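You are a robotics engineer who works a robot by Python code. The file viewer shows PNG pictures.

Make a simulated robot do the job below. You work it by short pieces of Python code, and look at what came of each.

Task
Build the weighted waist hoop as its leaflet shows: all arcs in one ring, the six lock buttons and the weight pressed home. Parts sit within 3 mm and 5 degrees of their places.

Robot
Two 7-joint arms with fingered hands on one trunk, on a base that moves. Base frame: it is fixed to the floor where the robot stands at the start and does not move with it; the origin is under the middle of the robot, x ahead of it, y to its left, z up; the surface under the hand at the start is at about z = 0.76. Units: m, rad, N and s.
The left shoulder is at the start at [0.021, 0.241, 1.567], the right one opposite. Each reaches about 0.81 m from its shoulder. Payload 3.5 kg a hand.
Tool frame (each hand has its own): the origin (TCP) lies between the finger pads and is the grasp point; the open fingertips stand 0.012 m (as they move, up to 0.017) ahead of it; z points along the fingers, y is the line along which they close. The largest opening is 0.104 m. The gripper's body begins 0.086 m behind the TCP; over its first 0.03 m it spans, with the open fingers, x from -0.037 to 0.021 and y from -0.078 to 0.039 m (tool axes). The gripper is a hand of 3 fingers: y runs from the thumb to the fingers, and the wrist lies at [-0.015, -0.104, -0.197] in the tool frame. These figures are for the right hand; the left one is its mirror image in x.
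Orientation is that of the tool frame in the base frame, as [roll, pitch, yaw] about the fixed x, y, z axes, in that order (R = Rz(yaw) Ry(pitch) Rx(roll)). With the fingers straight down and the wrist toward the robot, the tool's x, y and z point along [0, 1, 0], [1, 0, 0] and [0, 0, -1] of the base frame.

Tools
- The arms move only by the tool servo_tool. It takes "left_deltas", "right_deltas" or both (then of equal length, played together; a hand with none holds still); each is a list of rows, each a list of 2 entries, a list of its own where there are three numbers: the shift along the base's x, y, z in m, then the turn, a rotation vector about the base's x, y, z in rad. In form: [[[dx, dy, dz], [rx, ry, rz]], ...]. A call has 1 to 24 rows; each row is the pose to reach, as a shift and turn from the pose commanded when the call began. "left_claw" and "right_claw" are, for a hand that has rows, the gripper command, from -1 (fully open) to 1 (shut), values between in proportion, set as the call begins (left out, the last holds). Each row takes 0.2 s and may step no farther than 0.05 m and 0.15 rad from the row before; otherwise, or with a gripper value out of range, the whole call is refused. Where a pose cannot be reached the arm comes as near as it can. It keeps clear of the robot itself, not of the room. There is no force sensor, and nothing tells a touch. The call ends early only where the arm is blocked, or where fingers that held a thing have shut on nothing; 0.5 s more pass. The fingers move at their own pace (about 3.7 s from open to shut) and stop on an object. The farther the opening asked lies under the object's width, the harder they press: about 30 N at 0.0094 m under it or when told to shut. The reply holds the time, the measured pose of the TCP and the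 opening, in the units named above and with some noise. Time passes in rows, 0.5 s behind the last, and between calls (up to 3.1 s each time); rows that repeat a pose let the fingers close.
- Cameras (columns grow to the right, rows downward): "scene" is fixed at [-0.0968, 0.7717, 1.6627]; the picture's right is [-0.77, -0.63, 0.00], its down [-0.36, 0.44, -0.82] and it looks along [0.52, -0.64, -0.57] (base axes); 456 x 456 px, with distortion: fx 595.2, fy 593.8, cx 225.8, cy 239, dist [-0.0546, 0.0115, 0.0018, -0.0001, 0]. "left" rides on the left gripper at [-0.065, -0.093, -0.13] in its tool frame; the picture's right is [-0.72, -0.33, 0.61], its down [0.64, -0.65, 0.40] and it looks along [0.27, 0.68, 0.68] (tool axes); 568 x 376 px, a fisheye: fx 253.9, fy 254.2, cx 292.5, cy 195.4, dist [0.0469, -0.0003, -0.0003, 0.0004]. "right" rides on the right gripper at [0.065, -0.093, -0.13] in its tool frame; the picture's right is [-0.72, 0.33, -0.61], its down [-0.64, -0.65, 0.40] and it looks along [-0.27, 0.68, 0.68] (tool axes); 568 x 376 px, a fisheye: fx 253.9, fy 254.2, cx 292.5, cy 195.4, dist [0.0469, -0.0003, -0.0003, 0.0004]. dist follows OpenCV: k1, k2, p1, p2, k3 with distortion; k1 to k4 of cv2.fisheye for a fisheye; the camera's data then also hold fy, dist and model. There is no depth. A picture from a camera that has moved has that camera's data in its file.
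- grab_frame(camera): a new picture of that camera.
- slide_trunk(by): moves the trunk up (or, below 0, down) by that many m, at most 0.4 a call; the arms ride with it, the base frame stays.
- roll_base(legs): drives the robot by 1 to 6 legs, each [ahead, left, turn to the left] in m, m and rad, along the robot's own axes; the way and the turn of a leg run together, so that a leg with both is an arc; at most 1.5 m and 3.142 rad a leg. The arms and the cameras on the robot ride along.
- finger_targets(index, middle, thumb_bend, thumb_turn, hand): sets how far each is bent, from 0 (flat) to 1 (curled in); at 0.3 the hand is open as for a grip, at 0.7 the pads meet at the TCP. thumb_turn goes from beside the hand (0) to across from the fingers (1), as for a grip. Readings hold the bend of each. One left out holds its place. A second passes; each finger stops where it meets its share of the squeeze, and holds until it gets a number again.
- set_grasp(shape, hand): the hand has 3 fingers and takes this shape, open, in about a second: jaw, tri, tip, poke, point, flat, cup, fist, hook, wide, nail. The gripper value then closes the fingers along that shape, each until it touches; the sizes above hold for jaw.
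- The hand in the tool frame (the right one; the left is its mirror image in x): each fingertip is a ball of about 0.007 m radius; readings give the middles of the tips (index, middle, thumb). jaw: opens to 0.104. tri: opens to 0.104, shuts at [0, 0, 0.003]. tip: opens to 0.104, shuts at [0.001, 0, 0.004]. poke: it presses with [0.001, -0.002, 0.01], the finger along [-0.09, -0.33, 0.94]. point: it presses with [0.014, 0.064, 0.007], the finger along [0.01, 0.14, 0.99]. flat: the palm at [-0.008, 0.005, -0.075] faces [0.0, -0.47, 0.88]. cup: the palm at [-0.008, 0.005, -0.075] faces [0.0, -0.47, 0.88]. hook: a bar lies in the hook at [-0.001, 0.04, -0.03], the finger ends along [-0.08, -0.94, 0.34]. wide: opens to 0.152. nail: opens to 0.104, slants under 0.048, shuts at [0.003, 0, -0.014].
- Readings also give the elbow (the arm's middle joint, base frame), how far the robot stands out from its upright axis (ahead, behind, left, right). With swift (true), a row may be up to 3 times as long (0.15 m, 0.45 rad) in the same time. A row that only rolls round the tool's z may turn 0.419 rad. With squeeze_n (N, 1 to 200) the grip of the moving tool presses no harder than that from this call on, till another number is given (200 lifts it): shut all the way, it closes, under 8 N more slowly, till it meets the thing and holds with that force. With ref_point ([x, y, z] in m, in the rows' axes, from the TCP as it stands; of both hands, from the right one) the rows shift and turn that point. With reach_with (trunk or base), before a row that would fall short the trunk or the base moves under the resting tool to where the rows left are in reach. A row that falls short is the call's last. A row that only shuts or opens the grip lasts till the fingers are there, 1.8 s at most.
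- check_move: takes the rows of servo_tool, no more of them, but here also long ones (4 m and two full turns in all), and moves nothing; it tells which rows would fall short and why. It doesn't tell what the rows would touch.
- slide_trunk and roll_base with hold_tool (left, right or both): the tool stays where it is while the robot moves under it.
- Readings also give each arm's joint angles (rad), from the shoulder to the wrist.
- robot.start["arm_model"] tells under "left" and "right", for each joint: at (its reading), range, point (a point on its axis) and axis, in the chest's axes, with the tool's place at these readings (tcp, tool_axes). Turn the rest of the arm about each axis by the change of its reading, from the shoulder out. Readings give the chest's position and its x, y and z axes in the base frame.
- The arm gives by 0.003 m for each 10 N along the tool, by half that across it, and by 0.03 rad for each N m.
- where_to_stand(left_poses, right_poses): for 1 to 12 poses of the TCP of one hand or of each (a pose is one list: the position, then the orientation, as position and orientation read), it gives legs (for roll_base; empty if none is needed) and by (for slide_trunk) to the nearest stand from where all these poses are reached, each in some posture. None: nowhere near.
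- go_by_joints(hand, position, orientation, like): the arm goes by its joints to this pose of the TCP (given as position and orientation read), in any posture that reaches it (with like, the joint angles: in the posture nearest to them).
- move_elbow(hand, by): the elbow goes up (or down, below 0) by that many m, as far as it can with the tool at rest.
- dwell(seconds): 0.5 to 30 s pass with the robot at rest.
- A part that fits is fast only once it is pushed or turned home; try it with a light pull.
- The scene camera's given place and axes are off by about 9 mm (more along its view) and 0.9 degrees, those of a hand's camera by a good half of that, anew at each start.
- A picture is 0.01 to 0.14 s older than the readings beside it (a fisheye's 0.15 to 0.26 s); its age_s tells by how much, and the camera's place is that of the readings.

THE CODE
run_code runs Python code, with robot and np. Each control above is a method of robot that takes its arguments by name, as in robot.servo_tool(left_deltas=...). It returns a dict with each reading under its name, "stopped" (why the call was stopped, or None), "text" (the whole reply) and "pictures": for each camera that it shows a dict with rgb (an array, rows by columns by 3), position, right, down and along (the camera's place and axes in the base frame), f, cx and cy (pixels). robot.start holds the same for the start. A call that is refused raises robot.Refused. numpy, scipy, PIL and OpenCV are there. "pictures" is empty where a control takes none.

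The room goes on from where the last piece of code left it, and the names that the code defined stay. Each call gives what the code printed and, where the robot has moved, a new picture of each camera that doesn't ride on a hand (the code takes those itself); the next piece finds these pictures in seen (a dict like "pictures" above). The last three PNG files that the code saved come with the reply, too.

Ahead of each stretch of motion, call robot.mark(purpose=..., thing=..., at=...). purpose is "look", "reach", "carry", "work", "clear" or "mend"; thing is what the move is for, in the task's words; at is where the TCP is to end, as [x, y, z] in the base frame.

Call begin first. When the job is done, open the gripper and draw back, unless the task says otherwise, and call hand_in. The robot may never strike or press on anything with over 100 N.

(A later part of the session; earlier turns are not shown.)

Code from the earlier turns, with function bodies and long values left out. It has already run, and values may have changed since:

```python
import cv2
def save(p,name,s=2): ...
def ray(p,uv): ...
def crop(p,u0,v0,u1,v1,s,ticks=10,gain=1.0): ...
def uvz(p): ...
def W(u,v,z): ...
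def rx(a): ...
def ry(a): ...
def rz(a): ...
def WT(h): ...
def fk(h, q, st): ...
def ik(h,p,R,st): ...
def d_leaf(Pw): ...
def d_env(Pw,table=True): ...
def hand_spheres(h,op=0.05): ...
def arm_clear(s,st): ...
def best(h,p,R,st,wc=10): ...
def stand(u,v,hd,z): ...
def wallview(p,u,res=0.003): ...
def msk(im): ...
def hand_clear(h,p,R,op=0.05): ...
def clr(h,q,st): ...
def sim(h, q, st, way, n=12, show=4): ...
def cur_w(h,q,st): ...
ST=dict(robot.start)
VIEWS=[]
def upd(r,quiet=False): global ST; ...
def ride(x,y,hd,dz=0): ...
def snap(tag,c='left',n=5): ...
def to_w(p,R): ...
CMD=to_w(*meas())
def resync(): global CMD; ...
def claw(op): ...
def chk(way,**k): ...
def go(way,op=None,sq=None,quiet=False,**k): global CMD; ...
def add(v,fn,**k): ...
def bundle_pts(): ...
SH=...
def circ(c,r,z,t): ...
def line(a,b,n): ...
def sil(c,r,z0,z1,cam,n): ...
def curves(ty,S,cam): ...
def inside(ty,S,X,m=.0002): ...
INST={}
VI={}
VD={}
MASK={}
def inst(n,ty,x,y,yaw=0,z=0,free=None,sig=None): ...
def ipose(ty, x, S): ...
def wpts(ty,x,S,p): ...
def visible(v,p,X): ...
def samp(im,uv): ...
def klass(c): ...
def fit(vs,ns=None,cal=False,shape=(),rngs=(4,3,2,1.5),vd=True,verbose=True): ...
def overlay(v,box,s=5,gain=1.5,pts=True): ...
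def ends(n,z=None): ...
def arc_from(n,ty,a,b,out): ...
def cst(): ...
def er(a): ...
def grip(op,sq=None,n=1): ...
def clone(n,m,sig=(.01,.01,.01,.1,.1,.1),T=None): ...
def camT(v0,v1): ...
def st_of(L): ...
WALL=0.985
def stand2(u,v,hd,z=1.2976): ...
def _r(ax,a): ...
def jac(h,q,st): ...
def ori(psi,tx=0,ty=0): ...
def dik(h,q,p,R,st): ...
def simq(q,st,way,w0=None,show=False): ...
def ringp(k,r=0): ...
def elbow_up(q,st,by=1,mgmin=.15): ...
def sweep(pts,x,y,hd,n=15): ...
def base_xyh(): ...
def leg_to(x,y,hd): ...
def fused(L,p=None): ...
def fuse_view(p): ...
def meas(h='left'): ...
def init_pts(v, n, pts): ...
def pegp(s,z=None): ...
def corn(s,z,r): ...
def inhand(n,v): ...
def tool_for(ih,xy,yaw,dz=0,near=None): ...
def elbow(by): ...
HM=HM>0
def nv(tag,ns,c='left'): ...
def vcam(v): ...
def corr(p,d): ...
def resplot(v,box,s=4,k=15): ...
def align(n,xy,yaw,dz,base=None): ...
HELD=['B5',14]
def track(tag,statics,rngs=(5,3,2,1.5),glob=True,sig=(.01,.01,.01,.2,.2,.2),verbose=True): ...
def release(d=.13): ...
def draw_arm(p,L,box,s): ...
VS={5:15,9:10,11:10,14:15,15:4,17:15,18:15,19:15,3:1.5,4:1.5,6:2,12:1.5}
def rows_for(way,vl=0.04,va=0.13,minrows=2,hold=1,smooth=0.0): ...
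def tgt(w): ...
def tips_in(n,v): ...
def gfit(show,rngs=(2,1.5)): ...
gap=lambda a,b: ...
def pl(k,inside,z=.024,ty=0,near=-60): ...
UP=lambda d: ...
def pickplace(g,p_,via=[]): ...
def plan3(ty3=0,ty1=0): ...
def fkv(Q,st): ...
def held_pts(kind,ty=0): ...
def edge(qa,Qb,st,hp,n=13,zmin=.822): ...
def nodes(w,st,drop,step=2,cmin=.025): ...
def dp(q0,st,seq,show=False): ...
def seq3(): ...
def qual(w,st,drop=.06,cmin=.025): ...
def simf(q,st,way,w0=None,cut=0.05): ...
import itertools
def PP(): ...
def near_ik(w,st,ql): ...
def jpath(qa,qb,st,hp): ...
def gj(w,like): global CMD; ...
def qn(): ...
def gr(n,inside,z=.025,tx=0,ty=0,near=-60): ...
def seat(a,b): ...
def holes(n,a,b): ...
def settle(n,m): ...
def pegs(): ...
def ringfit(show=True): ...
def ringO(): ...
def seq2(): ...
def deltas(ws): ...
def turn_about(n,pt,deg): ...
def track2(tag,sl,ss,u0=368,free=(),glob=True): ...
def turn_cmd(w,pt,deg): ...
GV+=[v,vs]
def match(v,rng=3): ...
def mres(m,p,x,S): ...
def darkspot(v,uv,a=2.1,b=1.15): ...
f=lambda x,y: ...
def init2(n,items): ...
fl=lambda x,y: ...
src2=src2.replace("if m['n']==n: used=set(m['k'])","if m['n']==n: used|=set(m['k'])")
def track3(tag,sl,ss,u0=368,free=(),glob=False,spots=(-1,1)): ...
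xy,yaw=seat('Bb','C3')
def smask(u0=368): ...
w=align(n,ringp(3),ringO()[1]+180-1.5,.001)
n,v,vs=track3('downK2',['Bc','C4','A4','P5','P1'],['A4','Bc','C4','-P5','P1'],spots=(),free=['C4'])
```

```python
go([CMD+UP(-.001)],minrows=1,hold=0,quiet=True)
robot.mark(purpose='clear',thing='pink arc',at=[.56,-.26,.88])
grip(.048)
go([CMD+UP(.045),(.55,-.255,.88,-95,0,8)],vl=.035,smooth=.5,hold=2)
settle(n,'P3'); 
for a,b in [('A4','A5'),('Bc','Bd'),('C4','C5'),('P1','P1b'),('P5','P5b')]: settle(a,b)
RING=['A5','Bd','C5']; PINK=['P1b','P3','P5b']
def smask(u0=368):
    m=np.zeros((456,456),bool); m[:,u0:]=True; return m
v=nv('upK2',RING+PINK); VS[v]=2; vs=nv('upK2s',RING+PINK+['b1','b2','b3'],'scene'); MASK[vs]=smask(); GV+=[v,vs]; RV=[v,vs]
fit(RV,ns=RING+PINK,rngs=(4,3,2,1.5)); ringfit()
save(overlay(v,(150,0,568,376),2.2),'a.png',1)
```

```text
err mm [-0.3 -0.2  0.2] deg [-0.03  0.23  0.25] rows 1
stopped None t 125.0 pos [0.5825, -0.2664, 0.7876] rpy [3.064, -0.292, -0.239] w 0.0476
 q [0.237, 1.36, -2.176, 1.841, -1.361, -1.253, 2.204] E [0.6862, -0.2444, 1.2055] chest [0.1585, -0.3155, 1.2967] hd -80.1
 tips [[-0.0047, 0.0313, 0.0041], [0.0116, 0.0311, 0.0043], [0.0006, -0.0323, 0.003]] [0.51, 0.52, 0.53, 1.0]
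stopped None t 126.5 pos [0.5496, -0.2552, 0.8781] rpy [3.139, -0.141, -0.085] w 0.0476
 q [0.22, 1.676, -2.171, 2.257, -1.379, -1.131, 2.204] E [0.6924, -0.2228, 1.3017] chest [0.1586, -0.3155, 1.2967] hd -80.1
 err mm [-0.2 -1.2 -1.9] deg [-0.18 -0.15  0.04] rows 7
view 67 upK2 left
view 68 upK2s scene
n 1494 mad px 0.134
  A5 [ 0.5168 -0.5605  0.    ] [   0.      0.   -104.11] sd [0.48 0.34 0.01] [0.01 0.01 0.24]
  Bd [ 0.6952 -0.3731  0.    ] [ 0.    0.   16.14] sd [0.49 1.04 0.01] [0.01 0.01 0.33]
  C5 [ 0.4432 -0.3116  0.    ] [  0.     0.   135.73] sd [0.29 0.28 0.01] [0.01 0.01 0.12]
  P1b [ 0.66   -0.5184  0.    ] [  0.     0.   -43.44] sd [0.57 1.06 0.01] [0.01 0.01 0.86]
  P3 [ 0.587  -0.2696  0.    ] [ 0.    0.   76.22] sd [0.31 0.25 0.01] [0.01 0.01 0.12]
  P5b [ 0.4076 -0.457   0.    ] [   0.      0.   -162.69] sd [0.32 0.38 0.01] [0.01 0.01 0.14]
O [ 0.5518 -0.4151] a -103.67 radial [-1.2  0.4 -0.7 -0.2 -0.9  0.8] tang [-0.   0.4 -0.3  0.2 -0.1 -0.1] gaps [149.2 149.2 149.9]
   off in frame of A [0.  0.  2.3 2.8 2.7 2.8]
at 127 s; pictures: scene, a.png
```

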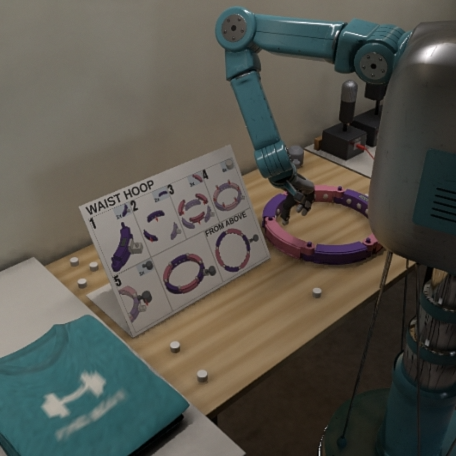

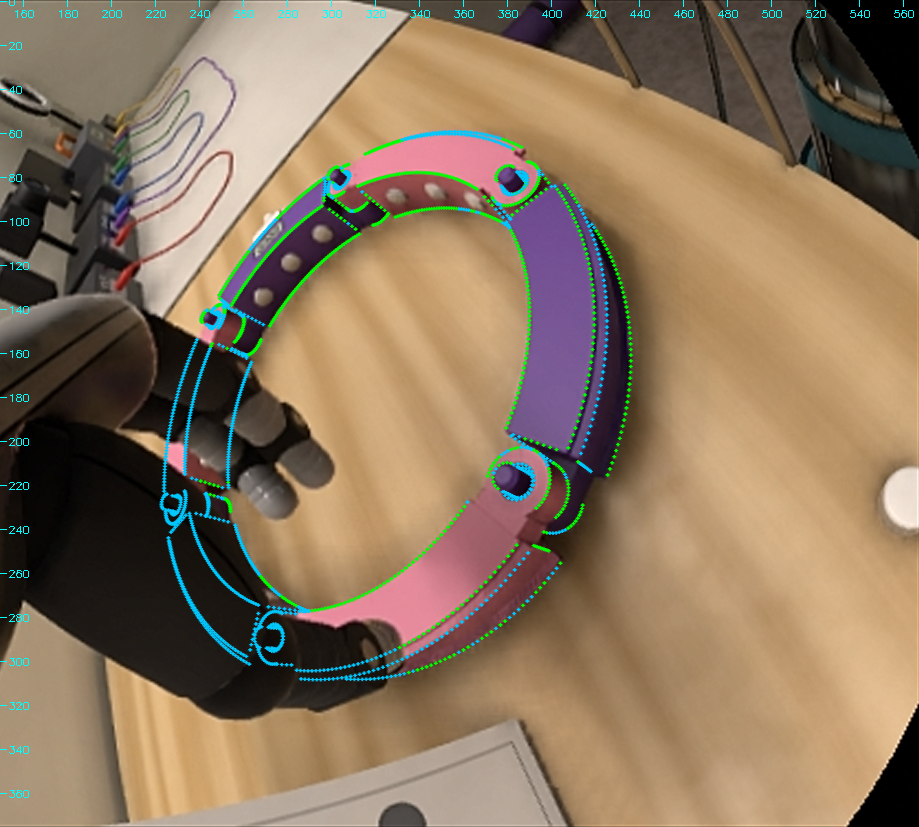

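```python
gfit(RING+PINK+['b1','b2','b3','b4','b5']); ringfit()
BOFF=np.array([.0022,-.0005])
def bw(xy,z,psi,tx=0,ty=0):
    # TCP pose that puts the bottom centre of a held button at xy, z over the table
    R=ori(psi,tx,ty); p=np.r_[xy,SH['ZT']+z+.009]-R@np.r_[BOFF,.0036]; return np.r_[p,psi,tx,ty]
st=cst(); Pg=pegs(); out=[]
for a in range(-140,-40,15):
    for b in range(-150,-20,15):
        xy=INST['b1']['x'][:2]; r=simf(qn(),st,[bw(xy,.06,a),bw(xy,0,a),bw(xy,.08,a),bw(Pg[1],.08,b),bw(Pg[1],.035,b)],w0=CMD.copy())
        if r[1]>0: out.append((round(min(r[1],.3)*3-r[3]-abs(a+95)/300-abs(a-b)/300,2),a,b,np.round(r[1:4],3),r[0].round(2)))
for o in sorted(out,key=lambda o:-o[0])[:6]: print(o)
```

```text
calL [-0.9 -2.6  9.8 -8.4 -4.2  4.1  0.1] ZT 0.7616
  A5 [ 0.5168 -0.5605  0.    ] [   0.     0.  -104.1] sd [0.53 0.41 0.01] [0.01 0.01 0.24]
  Bd [ 0.6952 -0.3731  0.    ] [ 0.    0.   16.15] sd [0.52 1.06 0.01] [0.01 0.01 0.34]
  C5 [ 0.4432 -0.3117  0.    ] [  0.     0.   135.73] sd [0.32 0.33 0.01] [0.01 0.01 0.12]
  P1b [ 0.66   -0.5184  0.    ] [  0.     0.   -43.34] sd [0.61 1.1  0.01] [0.01 0.01 0.87]
  P3 [ 0.587  -0.2697  0.    ] [ 0.    0.   76.23] sd [0.35 0.3  0.01] [0.01 0.01 0.13]
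  P5b [ 0.4076 -0.457   0.    ] [   0.      0.   -162.68] sd [0.37 0.42 0.01] [0.01 0.01 0.14]
  b1 [ 0.4158 -0.1637  0.    ] [0. 0. 0.] sd [0.21 0.21 0.01] [0.01 0.01 0.01]
  b2 [0.5486 0.1723 0.    ] [0. 0. 0.] sd [0.41 0.35 0.01] [0.01 0.01 0.01]
  b3 [0.4523 0.1956 0.    ] [0. 0. 0.] sd [0.35 0.28 0.01] [0.01 0.01 0.01]
  b4 [0.9473 0.1183 0.    ] [0. 0. 0.] sd [0.53 0.72 0.01] [0.01 0.01 0.01]
  b5 [0.8945 0.1001 0.    ] [0. 0. 0.] sd [0.42 0.53 0.01] [0.01 0.01 0.01]
O [ 0.5517 -0.4152] a -103.67 radial [-1.2  0.3 -0.7 -0.2 -0.9  0.8] tang [-0.   0.5 -0.3  0.2 -0.1 -0.1] gaps [149.2 149.2 149.9]
   off in frame of A [0.  0.  2.2 2.7 2.6 2.8]
(np.float64(0.36), -110, -135, array([0.221, 0.071, 0.17 ]), array([ 0.7 ,  1.32, -1.48,  1.58, -0.83,  0.38,  1.65]))
(np.float64(0.27), -95, -90, array([0.155, 0.071, 0.18 ]), array([ 0.78,  1.36, -1.71,  1.87, -0.16, -0.41,  1.6 ]))
(np.float64(0.23), -110, -90, array([0.177, 0.071, 0.183]), array([ 0.75,  1.36, -1.67,  1.87, -0.15, -0.41,  1.58]))
(np.float64(0.19), -125, -90, array([0.201, 0.076, 0.194]), array([ 0.71,  1.36, -1.63,  1.87, -0.13, -0.41,  1.56]))
(np.float64(0.19), -95, -75, array([0.136, 0.071, 0.147]), array([ 0.8 ,  1.32, -1.75,  1.93, -0.13, -0.67,  1.79]))
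(np.float64(0.16), -110, -105, array([0.196, 0.071, 0.364]), array([ 0.67,  1.37, -1.55,  1.79,  0.14, -0.16,  1.08]))
at 127 s; pictures: none, as the robot has not moved
```

```python
xy=INST['b1']['x'][:2]; gb=bw(xy,0,-100)
robot.mark(purpose='reach',thing='lock button at the front',at=[float(a) for a in gb[:3]])
go([bw(xy,.075,-100),bw(xy,.02,-100)],op=.038,vl=.035,smooth=1)
v=nv('hoverb1',['b1','C5','P5b','P3','A5']); GV.append(v); RV.append(v); VS[v]=2
fit([v],ns=[],rngs=(4,2,1.5)); print(VD[v]*1e3,inhand('b1',v)[0])
def to_btn(n,v,psi,z=0):
    a=inhand(n,v)[0]; R=ori(*CMD[3:]); w=CMD.copy(); w[:3]+=R@(a-np.r_[BOFF,.0036])+[0,0,.009+z]; return w
w=to_btn('b1',v,-100); print(w-gb)
go([w],vl=.012,hold=0)
grip(0,20)
v=nv('gripb1',['N1','C5','P5b','P3','A5']); clone('b1','N1',sig=(.01,.01,.001,.05,.05,1e-4)); HELD[:]=['N1',v]
fit([v],ns=['N1'],rngs=(6,4,2,1.5)); print(inhand('N1',v)[0],tips_in('N1',v))
save(overlay(v,(250,200,350,300),7),'a.png',1)
```

```text
stopped None t 128.8 pos [0.4129, -0.1638, 0.793] rpy [-3.139, -0.003, -0.171] w 0.0387
 q [-0.12, 1.066, -2.119, 1.899, -1.349, -1.408, 2.138] E [0.6429, -0.2018, 1.1367] chest [0.1587, -0.315, 1.2979] hd -80.1
 err mm [-0.5 -0.9 -1. ] deg [ 0.02 -0.16  0.2 ] rows 10
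view 69 hoverb1 left
n 290 mad px 0.201
[-0.7968  0.2931 -0.3996  1.2735 -0.0788  1.49  ] [ 0.0018 -0.0018  0.0323]
[-0.0002  0.0013  0.0003  0.      0.      0.    ]
stopped None t 129.9 pos [0.4119, -0.1633, 0.7744] rpy [-3.139, -0.003, -0.171] w 0.0387
 q [-0.124, 1.025, -2.1, 1.824, -1.332, -1.389, 2.175] E [0.6322, -0.2038, 1.1233] chest [0.1586, -0.315, 1.2979] hd -80.1
 err mm [-0.9 -0.6  0.1] deg [ 0.05 -0.12  0.21] rows 4
stopped None t 132.1 pos [0.412, -0.1632, 0.7749] rpy [-3.139, -0.003, -0.171] w 0.0164
 q [-0.124, 1.026, -2.1, 1.826, -1.332, -1.389, 2.173] E [0.6323, -0.2055, 1.125] chest [0.1587, -0.315, 1.2979] hd -80.1
 tips [[-0.006, 0.0117, 0.0025], [0.0122, 0.0118, 0.0024], [-0.0013, -0.0179, 0.002]] [0.68, 0.67, 0.62, 1.0]
view 70 gripb1 left
n 278 mad px 0.176
  N1 [ 0.4151 -0.1635  0.0001] [-1.3  -0.93  0.  ] sd [0.75 0.97 0.96] [2.46 2.3  0.01]
[ 0.0023 -0.0001  0.0134] [[ 14.4849 -10.3923  10.8548]
 [ 15.6819 -13.5895  10.6345]
 [ 17.9608  17.9562  11.8971]]
at 132 s; pictures: scene, a.png
```

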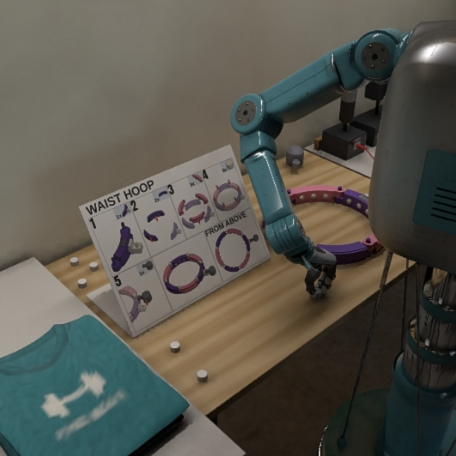

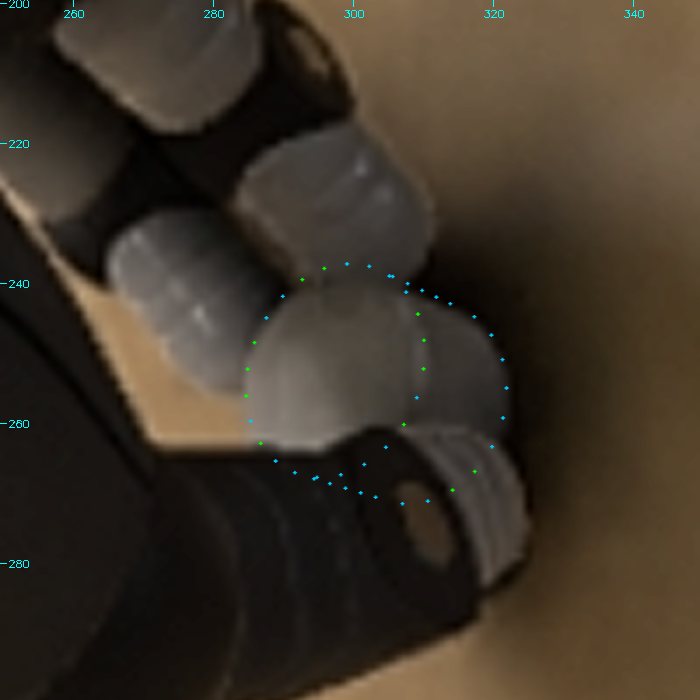

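```python
src2=src2.replace("t=ls(0,2*PI,24,endpoint=False); A(circ(Z2,S['rb'],S['hb'],t)); ss,ac=sil(Z2,S['rb'],0,S['hb'],cam,5); A(ss[0]); A(ss[1]); A(circ(Z2,S['rb'],0,ac+ls(-1.3,1.3,10)))","t=ls(0,2*PI,48,endpoint=False); A(circ(Z2,S['rb'],S['hb'],t)); ss,ac=sil(Z2,S['rb'],0,S['hb'],cam,8); A(ss[0]); A(ss[1]); A(circ(Z2,S['rb'],0,ac+ls(-1.45,1.45,24)))")
exec(src2[src2.index('def curves'):src2.index('INST={}')])
TM=np.zeros((376,568),np.uint8); cv2.fillPoly(TM,[np.array([[262,261],[295,261],[301,257],[320,258],[332,275],[320,300],[262,320]])],1); TM=(TM>0)|HM
Pg=pegs(); wp=bw(Pg[1],.062,-85)
robot.mark(purpose='carry',thing='lock button onto its peg',at=[float(a) for a in bw(Pg[1],.04,-85)[:3]])
way=[CMD+UP(.075),bw(Pg[1],.08,-85),wp]; simq(qn(),cst(),way,w0=CMD.copy(),show=True)
go(way,vl=.04,smooth=.7,hold=2); print(ST['left_fingertips'])
def trackb(tag,extra=(),sig=(.002,.002,.0007,.04,.04,1e-4),scene=True):
    v=nv(tag,[]); n=HELD[0].split('_')[0]+'_%d'%v; clone(HELD[0],n,T=camT(HELD[1],v),sig=sig); VI[v]=[n]+RING+PINK+list(extra); HELD[:]=[n,v]; MASK[v]=TM
    vs=nv(tag+'s',[n]+RING+PINK+list(extra),'scene'); MASK[vs]=smask()
    return n,v,vs
n,v,vs=trackb('hoverN1'); RV+=[v]
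fit(RV,ns=RING+PINK+[n],rngs=(4,3,2,1.5)); ringfit(); print(VD[v]*1e3,inhand(n,v)[0],(INST[n]['x'][:2]-pegs()[1])*1e3)
save(np.hstack([overlay(v,(260,205,380,325),7),overlay(vs,(318,158,360,200),20)]),'a.png',.9)
```

```text
[   0.41   -0.16    0.85 -100.      0.      0.  ] [-0.15  1.18 -2.17  2.08 -1.44 -1.46  2.05] mg 0.40 arm 0.082 hand 0.165 dq 0.09 [ 0.68 -0.11  1.17]
[  0.59  -0.56   0.85 -85.     0.     0.  ] [ 0.7   1.46 -1.53  2.03  0.05 -0.53  1.46] mg 0.17 arm 0.106 hand 0.145 dq 0.15 [ 0.73 -0.18  1.25]
[  0.59  -0.56   0.84 -85.     0.     0.  ] [ 0.67  1.41 -1.54  1.98 -0.02 -0.51  1.51] mg 0.54 arm 0.147 hand 0.208 dq 0.15 [ 0.73 -0.19  1.23]
stopped None t 135.8 pos [0.5922, -0.5613, 0.8371] rpy [3.138, -0.002, 0.086] w 0.0137
 q [0.696, 1.412, -1.569, 1.977, -0.03, -0.513, 1.527] E [0.6954, -0.2879, 1.2334] chest [0.1587, -0.3151, 1.2977] hd -80.1
 err mm [-0.2 -0.9  0.1] deg [-0.17 -0.05 -0.08] rows 18
[[-0.0061, 0.0106, 0.0038], [0.011, 0.0124, 0.0044], [0.0004, -0.018, 0.0021]]
view 71 hoverN1 left
view 72 hoverN1s scene
n 2310 mad px 0.140
  A5 [ 0.5171 -0.5603  0.    ] [   0.      0.   -104.06] sd [0.26 0.22 0.01] [0.01 0.01 0.07]
  Bd [ 0.6952 -0.3729  0.    ] [ 0.    0.   16.16] sd [0.47 0.99 0.01] [0.01 0.01 0.32]
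  C5 [ 0.4433 -0.3116  0.    ] [  0.     0.   135.73] sd [0.22 0.21 0.01] [0.01 0.01 0.11]
  P1b [ 0.6597 -0.5175  0.    ] [  0.     0.   -42.73] sd [0.27 0.27 0.01] [0.01 0.01 0.14]
  P3 [ 0.5871 -0.2696  0.    ] [ 0.    0.   76.24] sd [0.27 0.2  0.01] [0.01 0.01 0.11]
  P5b [ 0.4076 -0.4568  0.    ] [   0.      0.   -162.74] sd [0.21 0.24 0.01] [0.01 0.01 0.09]
  N1_71 [ 0.5948 -0.5594  0.0613] [-1.11 -1.26 14.76] sd [0.47 0.57 0.64] [2.09 1.99 0.01]
O [ 0.5518 -0.415 ] a -103.63 radial [-1.3  0.3 -0.8 -0.3 -0.9  0.8] tang [-0.   0.5 -0.4  0.2 -0.2 -0.1] gaps [149.  149.1 149.9]
   off in frame of A [0.  0.  2.4 2.9 2.7 2.9]
[-0.2662 -0.0871  0.4267  0.55   -0.627  -0.0201] [ 0.0027 -0.0019  0.0133] [ 0.0811 -0.3321]
at 136 s; pictures: scene, a.png
```

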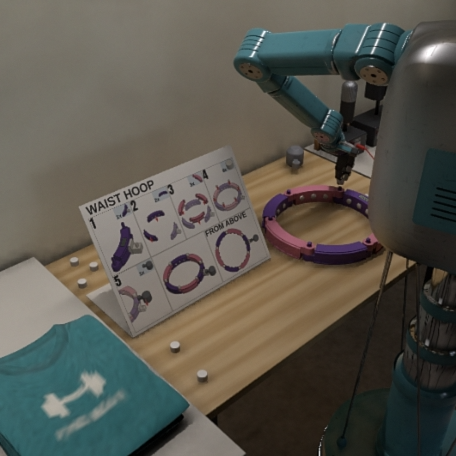

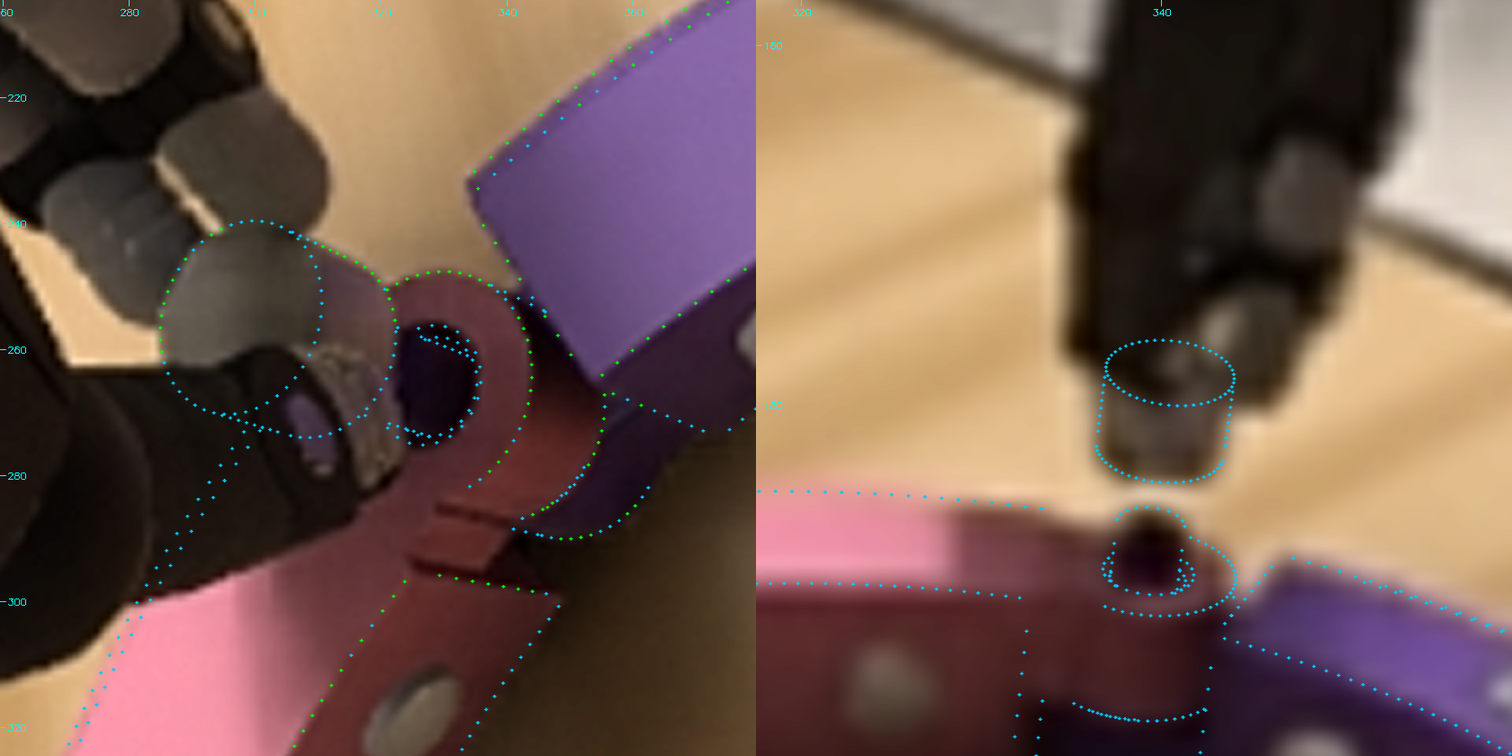

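```python
robot.mark(purpose='work',thing='lock button pressed home',at=[float(a) for a in bw(Pg[1],.04,-85)[:3]])
x=INST[n]['x']; w=CMD+np.r_[pegs()[1]-x[:2],.052-x[2],0,0,0]
go([w,w+UP(-.009)],vl=.004,hold=1); print(ST['left_fingertips'])
def newring(tag):
    global RING,PINK,RV
    for L in (RING,PINK):
        for i,a in enumerate(L): b=a.split('.')[0]+'.'+tag; settle(a,b); INST[b]['sig']=np.array([.001,.001,1e-5,1e-4,1e-4,.008]); L[i]=b
    RV=[]
def report(n,k): x=INST[n]['x']; print(' button-peg',((x[:2]-pegs()[k])*1e3).round(1),'bottom z %.1f'%(x[2]*1e3),'tilt',np.degrees(x[3:5]).round(1),'inhand',(inhand(n,HELD[1])[0]*1e3).round(1),'VD',(VD[HELD[1]]*1e3).round(1))
n,v,vs=trackb('inN1',sig=(.002,.002,.002,.04,.04,1e-4))
fit([v,vs],ns=[n],rngs=(4,3,2,1.5),verbose=False); report(n,1)
save(np.hstack([overlay(v,(260,205,380,325),7,gain=2.2),overlay(vs,(318,163,360,205),20)]),'a.png',.7)
```

```text
stopped None t 137.5 pos [0.5911, -0.5604, 0.8178] rpy [3.138, -0.002, 0.086] w 0.0144
 q [0.656, 1.368, -1.56, 1.92, -0.094, -0.501, 1.58] E [0.6929, -0.2935, 1.2251] chest [0.1586, -0.315, 1.2977] hd -80.1
 err mm [-1.  -0.6 -0. ] deg [-0.15 -0.03 -0.09] rows 8
[[-0.0054, 0.0106, 0.0029], [0.0127, 0.0112, 0.0029], [0.0012, -0.0173, 0.0021]]
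view 73 inN1 left
view 74 inN1s scene
 button-peg [-0.2  0.6] bottom z 42.8 tilt [-0.8 -1. ] inhand [ 3.2 -2.2 13.4] VD [-0.3 -0.3  0.4  0.1 -0.6 -0.7]
at 138 s; pictures: scene, a.png
```

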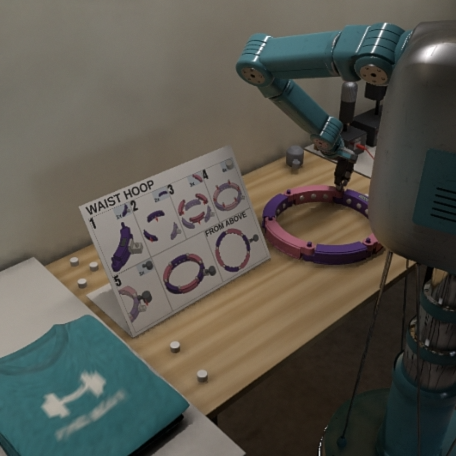

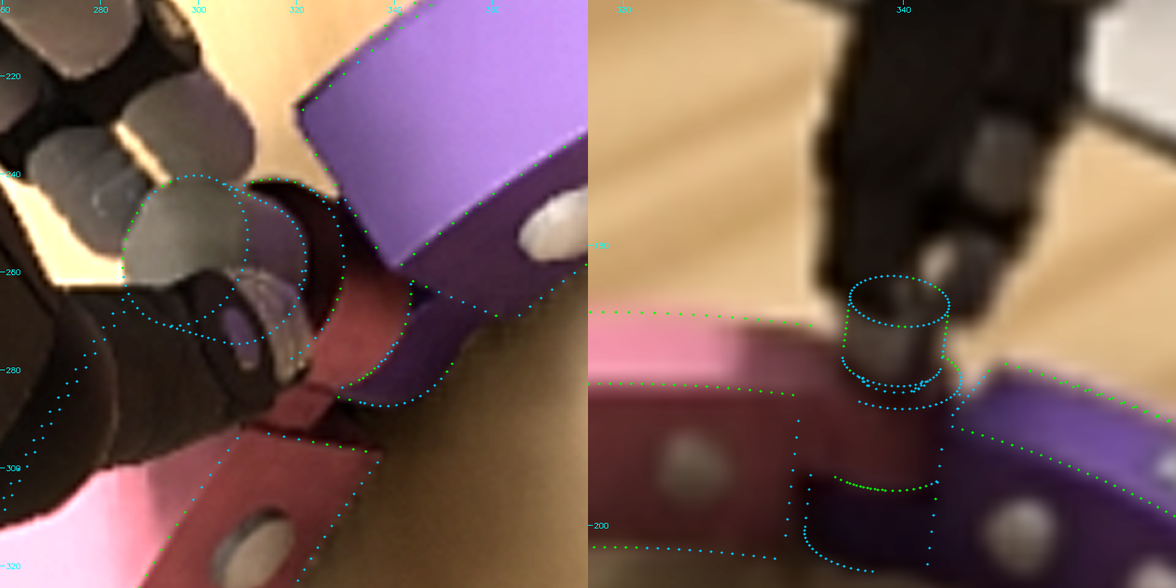

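```python
src2=src2.replace("(gm>9)","(gm>(3.5 if ty in('btn','wt') else 7))").replace("good&=(c1.max(1)>32)&(c2.max(1)>32)","good&=np.maximum(c1.max(1),c2.max(1))>22").replace("np.clip(gm[good]/30,.3,1)","np.clip(gm[good]/(15 if ty=='btn' else 30),.3,1)")
exec(src2[src2.index('def match'):src2.index('def mres')].replace('def match','def _match'))
w=CMD+np.r_[.0018*er(106),-.001,0,0,0]
go([w,w+UP(-.0065)],vl=.002,hold=1); print(ST['left_fingertips'])
newring('a'); n,v,vs=trackb('pressN1',sig=(.002,.002,.003,.02,.02,1e-4))
fit([v,vs],ns=[n]+RING+PINK,rngs=(4,3,2,1.5),verbose=False); report(n,1); ringfit()
save(np.hstack([overlay(v,(260,205,380,325),7,gain=2.2),overlay(vs,(318,163,360,205),20)]),'a.png',.7)
```

```text
stopped None t 139.2 pos [0.5917, -0.5587, 0.8148] rpy [3.136, -0.003, 0.086] w 0.0137
 q [0.641, 1.363, -1.553, 1.911, -0.122, -0.499, 1.6] E [0.6929, -0.2935, 1.2222] chest [0.1593, -0.3142, 1.2978] hd -80.1
 err mm [ 0.7 -0.9  4.7] deg [-0.38 -0.17 -0.15] rows 8
[[-0.0066, 0.0091, 0.0021], [0.0124, 0.0112, 0.0028], [0.0012, -0.0173, 0.0021]]
view 75 pressN1 left
view 76 pressN1s scene
 button-peg [-0.6 -0. ] bottom z 40.1 tilt [-1.3 -0.6] inhand [ 3.3 -1.2 13.1] VD [ 0.4 -0.   0.2  0.3 -0.1 -0. ]
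O [ 0.5522 -0.4147] a -103.49 radial [-1.2 -0.6 -0.4 -0.8 -1.   1. ] tang [-0.   1.1 -0.8 -0.1 -0.1 -0.1] gaps [147.9 149.1 150. ]
   off in frame of A [0.  0.  2.1 2.  1.9 1.9]
at 139 s; pictures: scene, a.png
```

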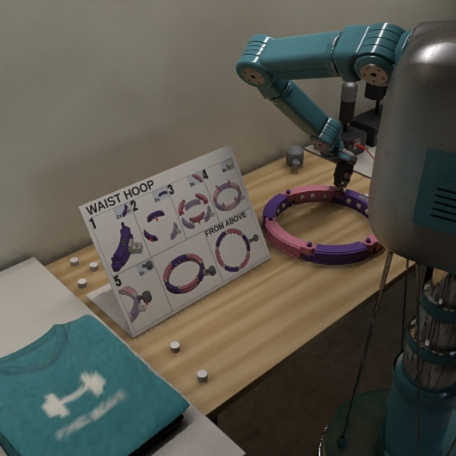

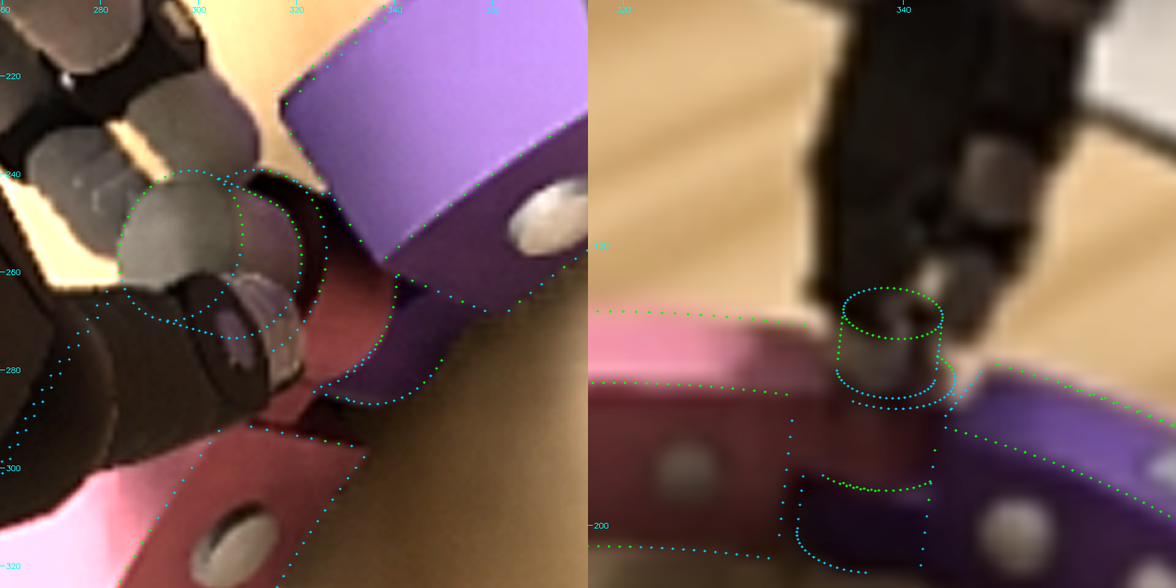

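```python
vp=v; zseat=meas()[0][2]
go([np.r_[CMD[:2],zseat+.0028,CMD[3:]]],vl=.003,hold=1); print(ST['left_fingertips'])
n,v,vs=trackb('pullN1',sig=(.002,.002,.003,.02,.02,1e-4))
fit([v,vs],ns=[n],rngs=(4,3,2,1.5),verbose=False,vd=False); VD[v]=np.zeros(6); report(n,1)
save(np.vstack([np.hstack([crop(VIEWS[k],270,215,370,300,7,gain=2.2) for k in (vp,v)]),np.hstack([crop(VIEWS[k+1],320,175,355,205,20,gain=1.6) for k in (vp,v)])]),'a.png',.8)
```

```text
stopped None t 140.6 pos [0.5907, -0.5593, 0.817] rpy [3.14, -0.002, 0.086] w 0.014
 q [0.644, 1.37, -1.555, 1.923, -0.105, -0.503, 1.588] E [0.6945, -0.2911, 1.2236] chest [0.1586, -0.3151, 1.2979] hd -80.1
 err mm [-0.9 -0.1 -0.9] deg [-0.05 -0.04 -0.08] rows 6
[[-0.0066, 0.0091, 0.0021], [0.0104, 0.0113, 0.0043], [-0.0004, -0.017, 0.0025]]
view 77 pullN1 left
view 78 pullN1s scene
 button-peg [-2.2  0.9] bottom z 41.3 tilt [-1.1 -0.2] inhand [ 2.7 -1.4 14.2] VD [0. 0. 0. 0. 0. 0.]
at 141 s; pictures: scene, a.png
```

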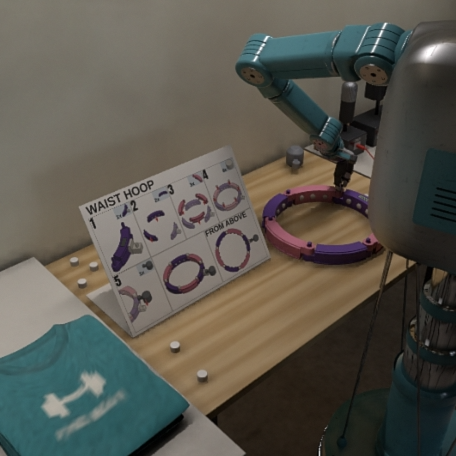

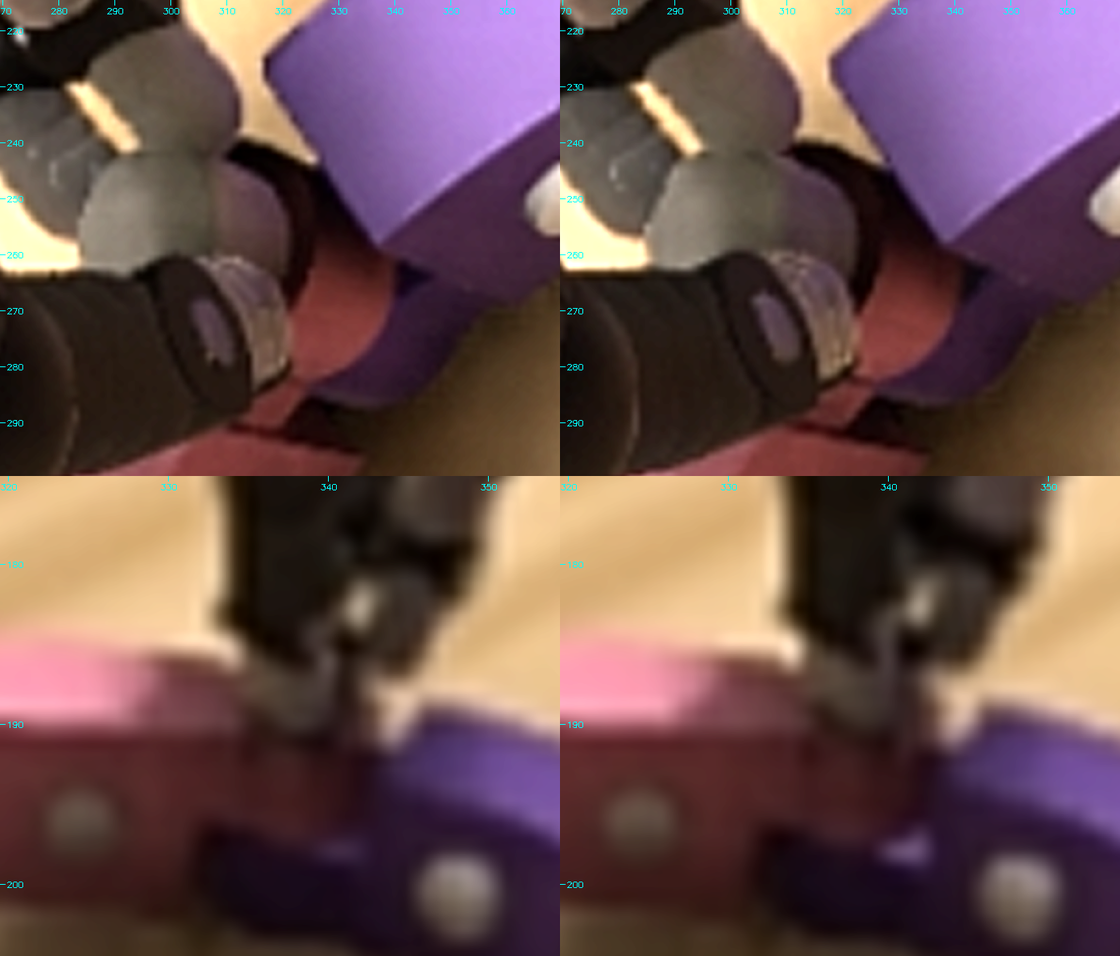

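```python
go([CMD+UP(.003)],vl=.003,hold=1); print(ST['left_fingertips'])
n,v,vs=trackb('pullN1b',sig=(.002,.002,.003,.02,.02,1e-4))
def flow(a,b,box):
    A=np.log(VIEWS[a]['rgb'].astype(np.float32)+8); B=np.log(VIEWS[b]['rgb'].astype(np.float32)+8); U,V=np.meshgrid(np.arange(box[0],box[2]),np.arange(box[1],box[3])); uv=np.stack([U,V],-1).astype(float)
    hp=lambda I:I-cv2.GaussianBlur(I,(0,0),2.5); A=hp(A); B=hp(B); T=A[V,U]
    c=[(np.abs(samp(B,uv+[du,dv])-T).mean(),du,dv) for du in np.arange(-7,7.1,.5) for dv in np.arange(-7,7.1,.5)]; b0=min(c)
    c=[(np.abs(samp(B,uv+[du,dv])-T).mean(),du,dv) for du in b0[1]+np.arange(-.5,.51,.1) for dv in b0[2]+np.arange(-.5,.51,.1)]; return np.round(min(c)[1:],1)
print('button',flow(vp,v,(281,244,300,260)),'ring',flow(vp,v,(328,225,360,295)),'scene ring',flow(vp+1,v+1,(330,193,352,204)))
save(np.vstack([np.hstack([crop(VIEWS[k],270,215,370,300,7,gain=2.2) for k in (vp,v)]),np.hstack([crop(VIEWS[k+1],320,175,355,205,20,gain=1.6) for k in (vp,v)])]),'a.png',.7)
```

```text
stopped None t 141.6 pos [0.5922, -0.5573, 0.8194] rpy [3.14, -0.002, 0.086] w 0.0138
 q [0.649, 1.377, -1.553, 1.93, -0.096, -0.503, 1.58] E [0.6929, -0.2915, 1.2262] chest [0.1586, -0.3151, 1.298] hd -80.1
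 err mm [ 0.2 -0.2 -0.9] deg [-0.14 -0.07 -0.08] rows 4
[[-0.0066, 0.0091, 0.0021], [0.0104, 0.0113, 0.0043], [0.0003, -0.0177, 0.0021]]
view 79 pullN1b left
view 80 pullN1bs scene
button [ 2.3 -0.4] ring [1.8 0.1] scene ring [-0.  -0.7]
at 142 s; pictures: scene, a.png
```

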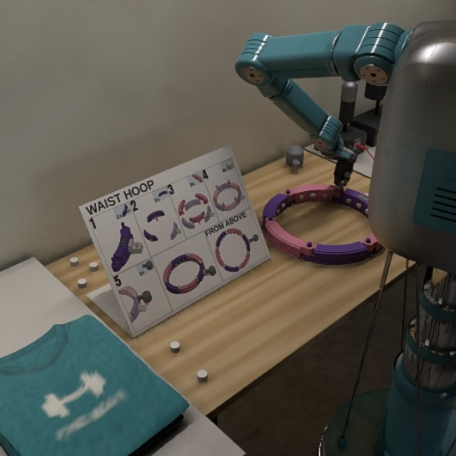

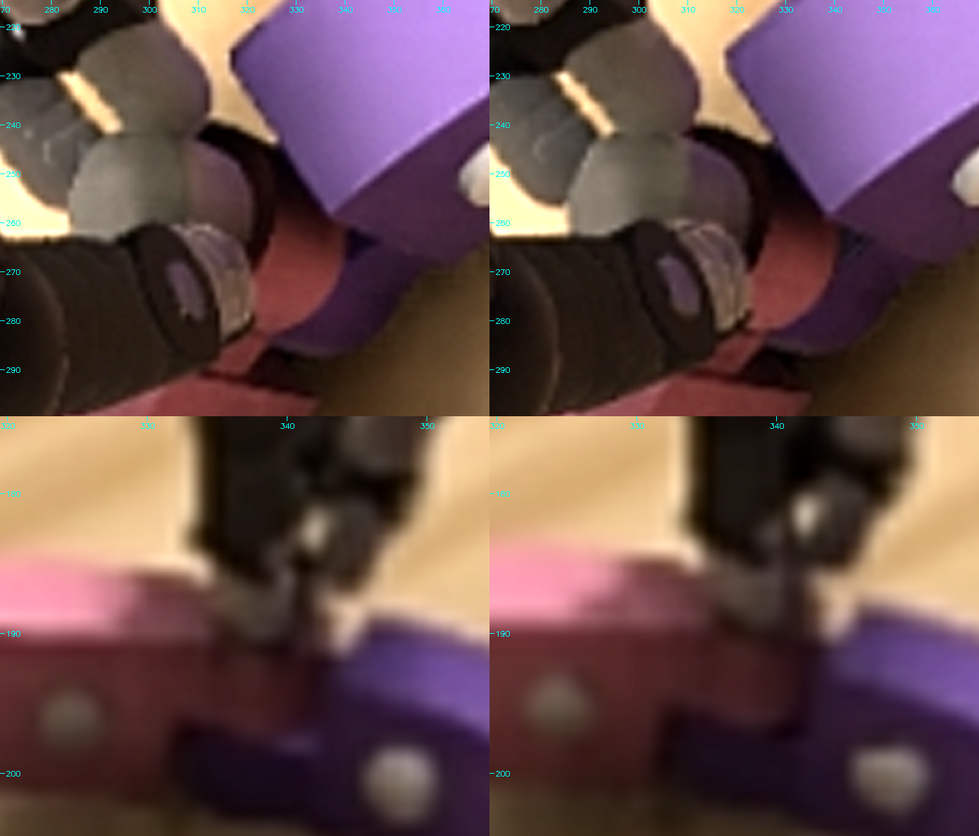

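```python
go([np.r_[CMD[:2],zseat+.0012,CMD[3:]]],vl=.005,minrows=1,hold=0,quiet=True)
robot.mark(purpose='clear',thing='lock button',at=[float(CMD[0]),float(CMD[1]),.865])
grip(.038)
go([CMD+UP(.05)],vl=.035,quiet=True)
DONE=[]
def seated(k):
    nm='D%d.%d'%(k,len(VIEWS)); inst(nm,'btn',*pegs()[k],z=.04,sig=[.0006,.0006,.002,1e-4,1e-4,1e-4]); return nm
newring('b'); d1=seated(1)
v=nv('upN1',RING+PINK+[d1]); VS[v]=2; vs=nv('upN1s',RING+PINK+[d1,'b2','b3','b4','b5','b6'],'scene'); MASK[vs]=smask(); RV=[v,vs]
fit(RV,ns=RING+PINK+[d1,'b6'],rngs=(4,3,2,1.5),verbose=[d1,'b6']); ringfit()
save(overlay(v,(290,190,520,376),3.5),'a.png',1)
Pg=pegs(); out={}
for hd,vb in [(-80,.05),(-80,.07),(-90,.07),(-70,.07)]:
    s2=stand2(.195,vb,hd)
    for b in ('b4','b5','b6'):
        xy=INST[b]['x'][:2]; o=[]
        for a in range(-170,-30,10):
            w=bw(xy,0,a); s=ik('left',w[:3],ori(a),s2)
            if s is None: continue
            c,rr=hand_spheres('left',.038); Hs=w[:3]+c@ori(a).T; k=(s['Q'][:,2]<0)&(s['Q'][:,0]<1.6)&(s['mg']>.15)
            if k.any(): o.append((a,int(1e3*min(arm_clear(s,s2)[k].max(),(d_leaf(Hs)-rr).min(),(WALL+.01-uvz(Hs)[:,0]-rr).min()))))
        print(hd,vb,b,o)
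```

```text
err mm [-0.7 -1.7  1. ] deg [-0.17  0.02 -0.09] rows 1
stopped None t 143.8 pos [0.5919, -0.5591, 0.8168] rpy [3.138, -0.002, 0.087] w 0.0391
 q [0.644, 1.368, -1.552, 1.92, -0.105, -0.503, 1.587] E [0.6926, -0.291, 1.2203] chest [0.1585, -0.315, 1.298] hd -80.1
 tips [[-0.0065, 0.0253, 0.0035], [0.0113, 0.0257, 0.0041], [-0.0005, -0.0274, 0.0034]] [0.56, 0.56, 0.55, 1.0]
 err mm [-0.6  0.6  0.2] deg [-0.19 -0.14 -0.03] rows 5
view 81 upN1 left
view 82 upN1s scene
n 1598 mad px 0.151
  D1.81 [ 0.5952 -0.5573  0.0399] [0. 0. 0.] sd [0.36 0.35 0.54] [0.01 0.01 0.01]
  b6 [0.8651 0.1614 0.    ] [0. 0. 0.] sd [0.46 0.41 0.01] [0.01 0.01 0.01]
O [ 0.5521 -0.4149] a -103.52 radial [-0.4 -0.8  0.2 -0.7 -0.8  0.9] tang [ 0.1  0.8 -0.4 -0.1 -0.2 -0.2] gaps [148.7 149.2 150.5]
   off in frame of A [0.  0.  2.  1.9 1.9 0.5]
-80 0.05 b4 [(-40, -9)]
-80 0.05 b5 [(-70, -11), (-60, -12), (-50, -21), (-40, -28)]
-80 0.05 b6 [(-70, 11), (-60, 5), (-50, -3), (-40, -9)]
-80 0.07 b4 [(-50, -6), (-40, -3)]
-80 0.07 b5 [(-80, -5), (-70, -5), (-60, -10), (-50, -19), (-40, -27)]
-80 0.07 b6 [(-80, 11), (-70, 18), (-60, 7), (-50, -1), (-40, -8)]
-90 0.07 b4 [(-40, -16)]
-90 0.07 b5 [(-70, -18), (-60, -15), (-50, -22), (-40, -30)]
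-90 0.07 b6 [(-60, -3), (-50, -12), (-40, -18)]
-70 0.07 b4 [(-50, -1), (-40, 0)]
-70 0.07 b5 [(-80, 0), (-70, -2), (-60, -12), (-50, -21), (-40, -27)]
-70 0.07 b6 [(-90, 20), (-80, 29), (-70, 25), (-60, 9), (-50, 2), (-40, 2)]
at 145 s; pictures: scene, a.png
```

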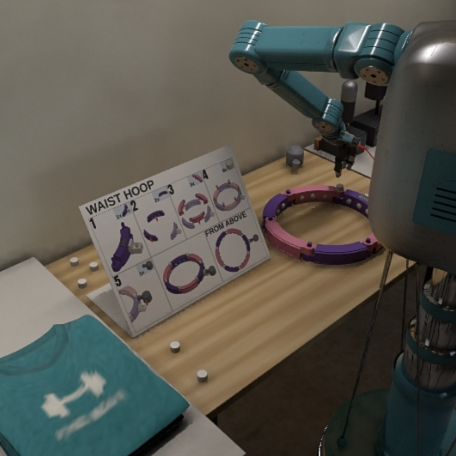

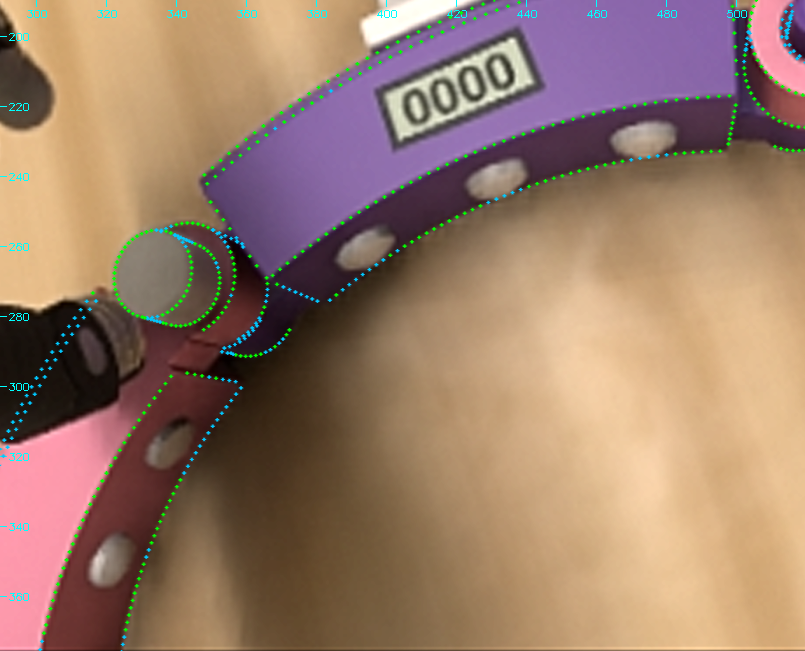

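```python
ps=vcam(0)
def near_line(uv,st,b):
    o=np.array([st[0],st[1],0])+rz(st[2])@np.array([b[0],b[1],0]); d=ray(ps,uv)[0]; t=((o-ps['position'])[:2]@d[:2])/(d[:2]@d[:2]); X=ps['position']+t*d; return X[2].round(3),((X-o)[:2]@rz(st[2])[:2,:2]).round(3)
sB=(0.2,-.019,np.radians(-80)); s1=(.1195,-.0713,np.radians(-30))
print(near_line((290,325),sB,(-.1,.14)),near_line((370,358),sB,(-.11,0)),near_line((440,375),sB,(-.1,-.12)),near_line((350,325),s1,(.05,.13)),near_line((425,372),s1,(-.09,.13)))
res=[]
for hd,vb,z in itertools.product((-60,-70,-80),(.05,.08),(1.2976,1.26,1.22)):
    s2=stand2(.185,vb,hd,z); row=[]
    for b in ('b4','b5','b6'):
        xy=INST[b]['x'][:2]; o=[(-99,)]
        for ty in (0,-8,-15):
          for a in range(-110,-30,10):
            w=bw(xy,0,a,0,ty); R=ori(*w[3:]); s=ik('left',w[:3],R,s2)
            if s is None: continue
            c,rr=hand_spheres('left',.038); Hs=w[:3]+c@R.T; k=(s['Q'][:,2]<0)&(s['Q'][:,0]<1.6)&(s['mg']>.2)
            if k.any(): o.append((int(1e3*min(arm_clear(s,s2)[k].max(),(d_leaf(Hs)-rr).min(),(WALL+.01-uvz(Hs)[:,0]-rr).min())),a,ty))
        row.append([max([x for x in o if len(x)==1 or x[2]==ty])[:2] for ty in (0,-8,-15)])
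    print(hd,vb,z,row)
```

```text
(np.float64(0.918), array([ 0.002, -0.004])) (np.float64(0.919), array([ 0.003, -0.018])) (np.float64(0.932), array([ 0.   , -0.012])) (np.float64(0.907), array([0.006, 0.009])) (np.float64(0.944), array([-0.026, -0.025]))
-60 0.05 1.2976 [[(-13, -40), (-99,), (-99,)], [(-14, -70), (-12, -50), (-5, -40)], [(28, -80), (23, -60), (23, -50)]]
-60 0.05 1.26 [[(-5, -50), (-6, -40), (-99,)], [(-4, -90), (-6, -50), (0, -40)], [(38, -80), (39, -70), (37, -60)]]
-60 0.05 1.22 [[(4, -60), (2, -40), (4, -40)], [(2, -90), (0, -60), (5, -50)], [(36, -90), (39, -70), (42, -70)]]
-60 0.08 1.2976 [[(-8, -40), (-99,), (-99,)], [(-7, -70), (-5, -50), (0, -40)], [(39, -80), (39, -70), (37, -60)]]
-60 0.08 1.26 [[(5, -60), (3, -40), (0, -40)], [(3, -90), (3, -60), (9, -50)], [(43, -80), (41, -80), (43, -70)]]
-60 0.08 1.22 [[(12, -60), (13, -50), (6, -50)], [(8, -90), (9, -60), (15, -50)], [(46, -90), (49, -80), (53, -70)]]
-70 0.05 1.2976 [[(-10, -40), (-99,), (-99,)], [(-12, -70), (-15, -50), (-14, -40)], [(23, -70), (23, -60), (13, -40)]]
-70 0.05 1.26 [[(-3, -40), (-7, -40), (-99,)], [(-2, -90), (-5, -70), (-10, -40)], [(23, -80), (24, -70), (27, -60)]]
-70 0.05 1.22 [[(4, -60), (-2, -40), (-10, -40)], [(6, -90), (0, -70), (-4, -60)], [(15, -100), (16, -80), (20, -70)]]
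-70 0.08 1.2976 [[(-4, -40), (-99,), (-99,)], [(-5, -70), (-10, -50), (-3, -40)], [(30, -80), (28, -70), (23, -50)]]
-70 0.08 1.26 [[(5, -60), (0, -40), (-99,)], [(6, -90), (0, -70), (0, -50)], [(30, -90), (36, -70), (37, -60)]]
-70 0.08 1.22 [[(10, -60), (7, -50), (5, -40)], [(10, -100), (6, -80), (5, -60)], [(23, -100), (26, -90), (31, -70)]]
-80 0.05 1.2976 [[(-17, -40), (-99,), (-99,)], [(-16, -60), (-21, -50), (-29, -40)], [(8, -70), (11, -50), (13, -40)]]
-80 0.05 1.26 [[(-6, -40), (-99,), (-99,)], [(-7, -80), (-13, -60), (-21, -50)], [(0, -80), (2, -60), (16, -50)]]
-80 0.05 1.22 [[(0, -50), (-4, -40), (-99,)], [(0, -80), (-3, -70), (-13, -50)], [(-6, -90), (-6, -70), (-3, -50)]]
-80 0.08 1.2976 [[(-7, -40), (-99,), (-99,)], [(-9, -70), (-13, -50), (-18, -40)], [(20, -70), (20, -60), (13, -40)]]
-80 0.08 1.26 [[(0, -40), (-4, -40), (-99,)], [(1, -90), (-1, -70), (-13, -50)], [(11, -90), (13, -70), (22, -60)]]
-80 0.08 1.22 [[(7, -60), (2, -40), (-10, -40)], [(10, -90), (4, -70), (-2, -60)], [(2, -90), (1, -80), (3, -70)]]
at 145 s; pictures: none, as the robot has not moved
```

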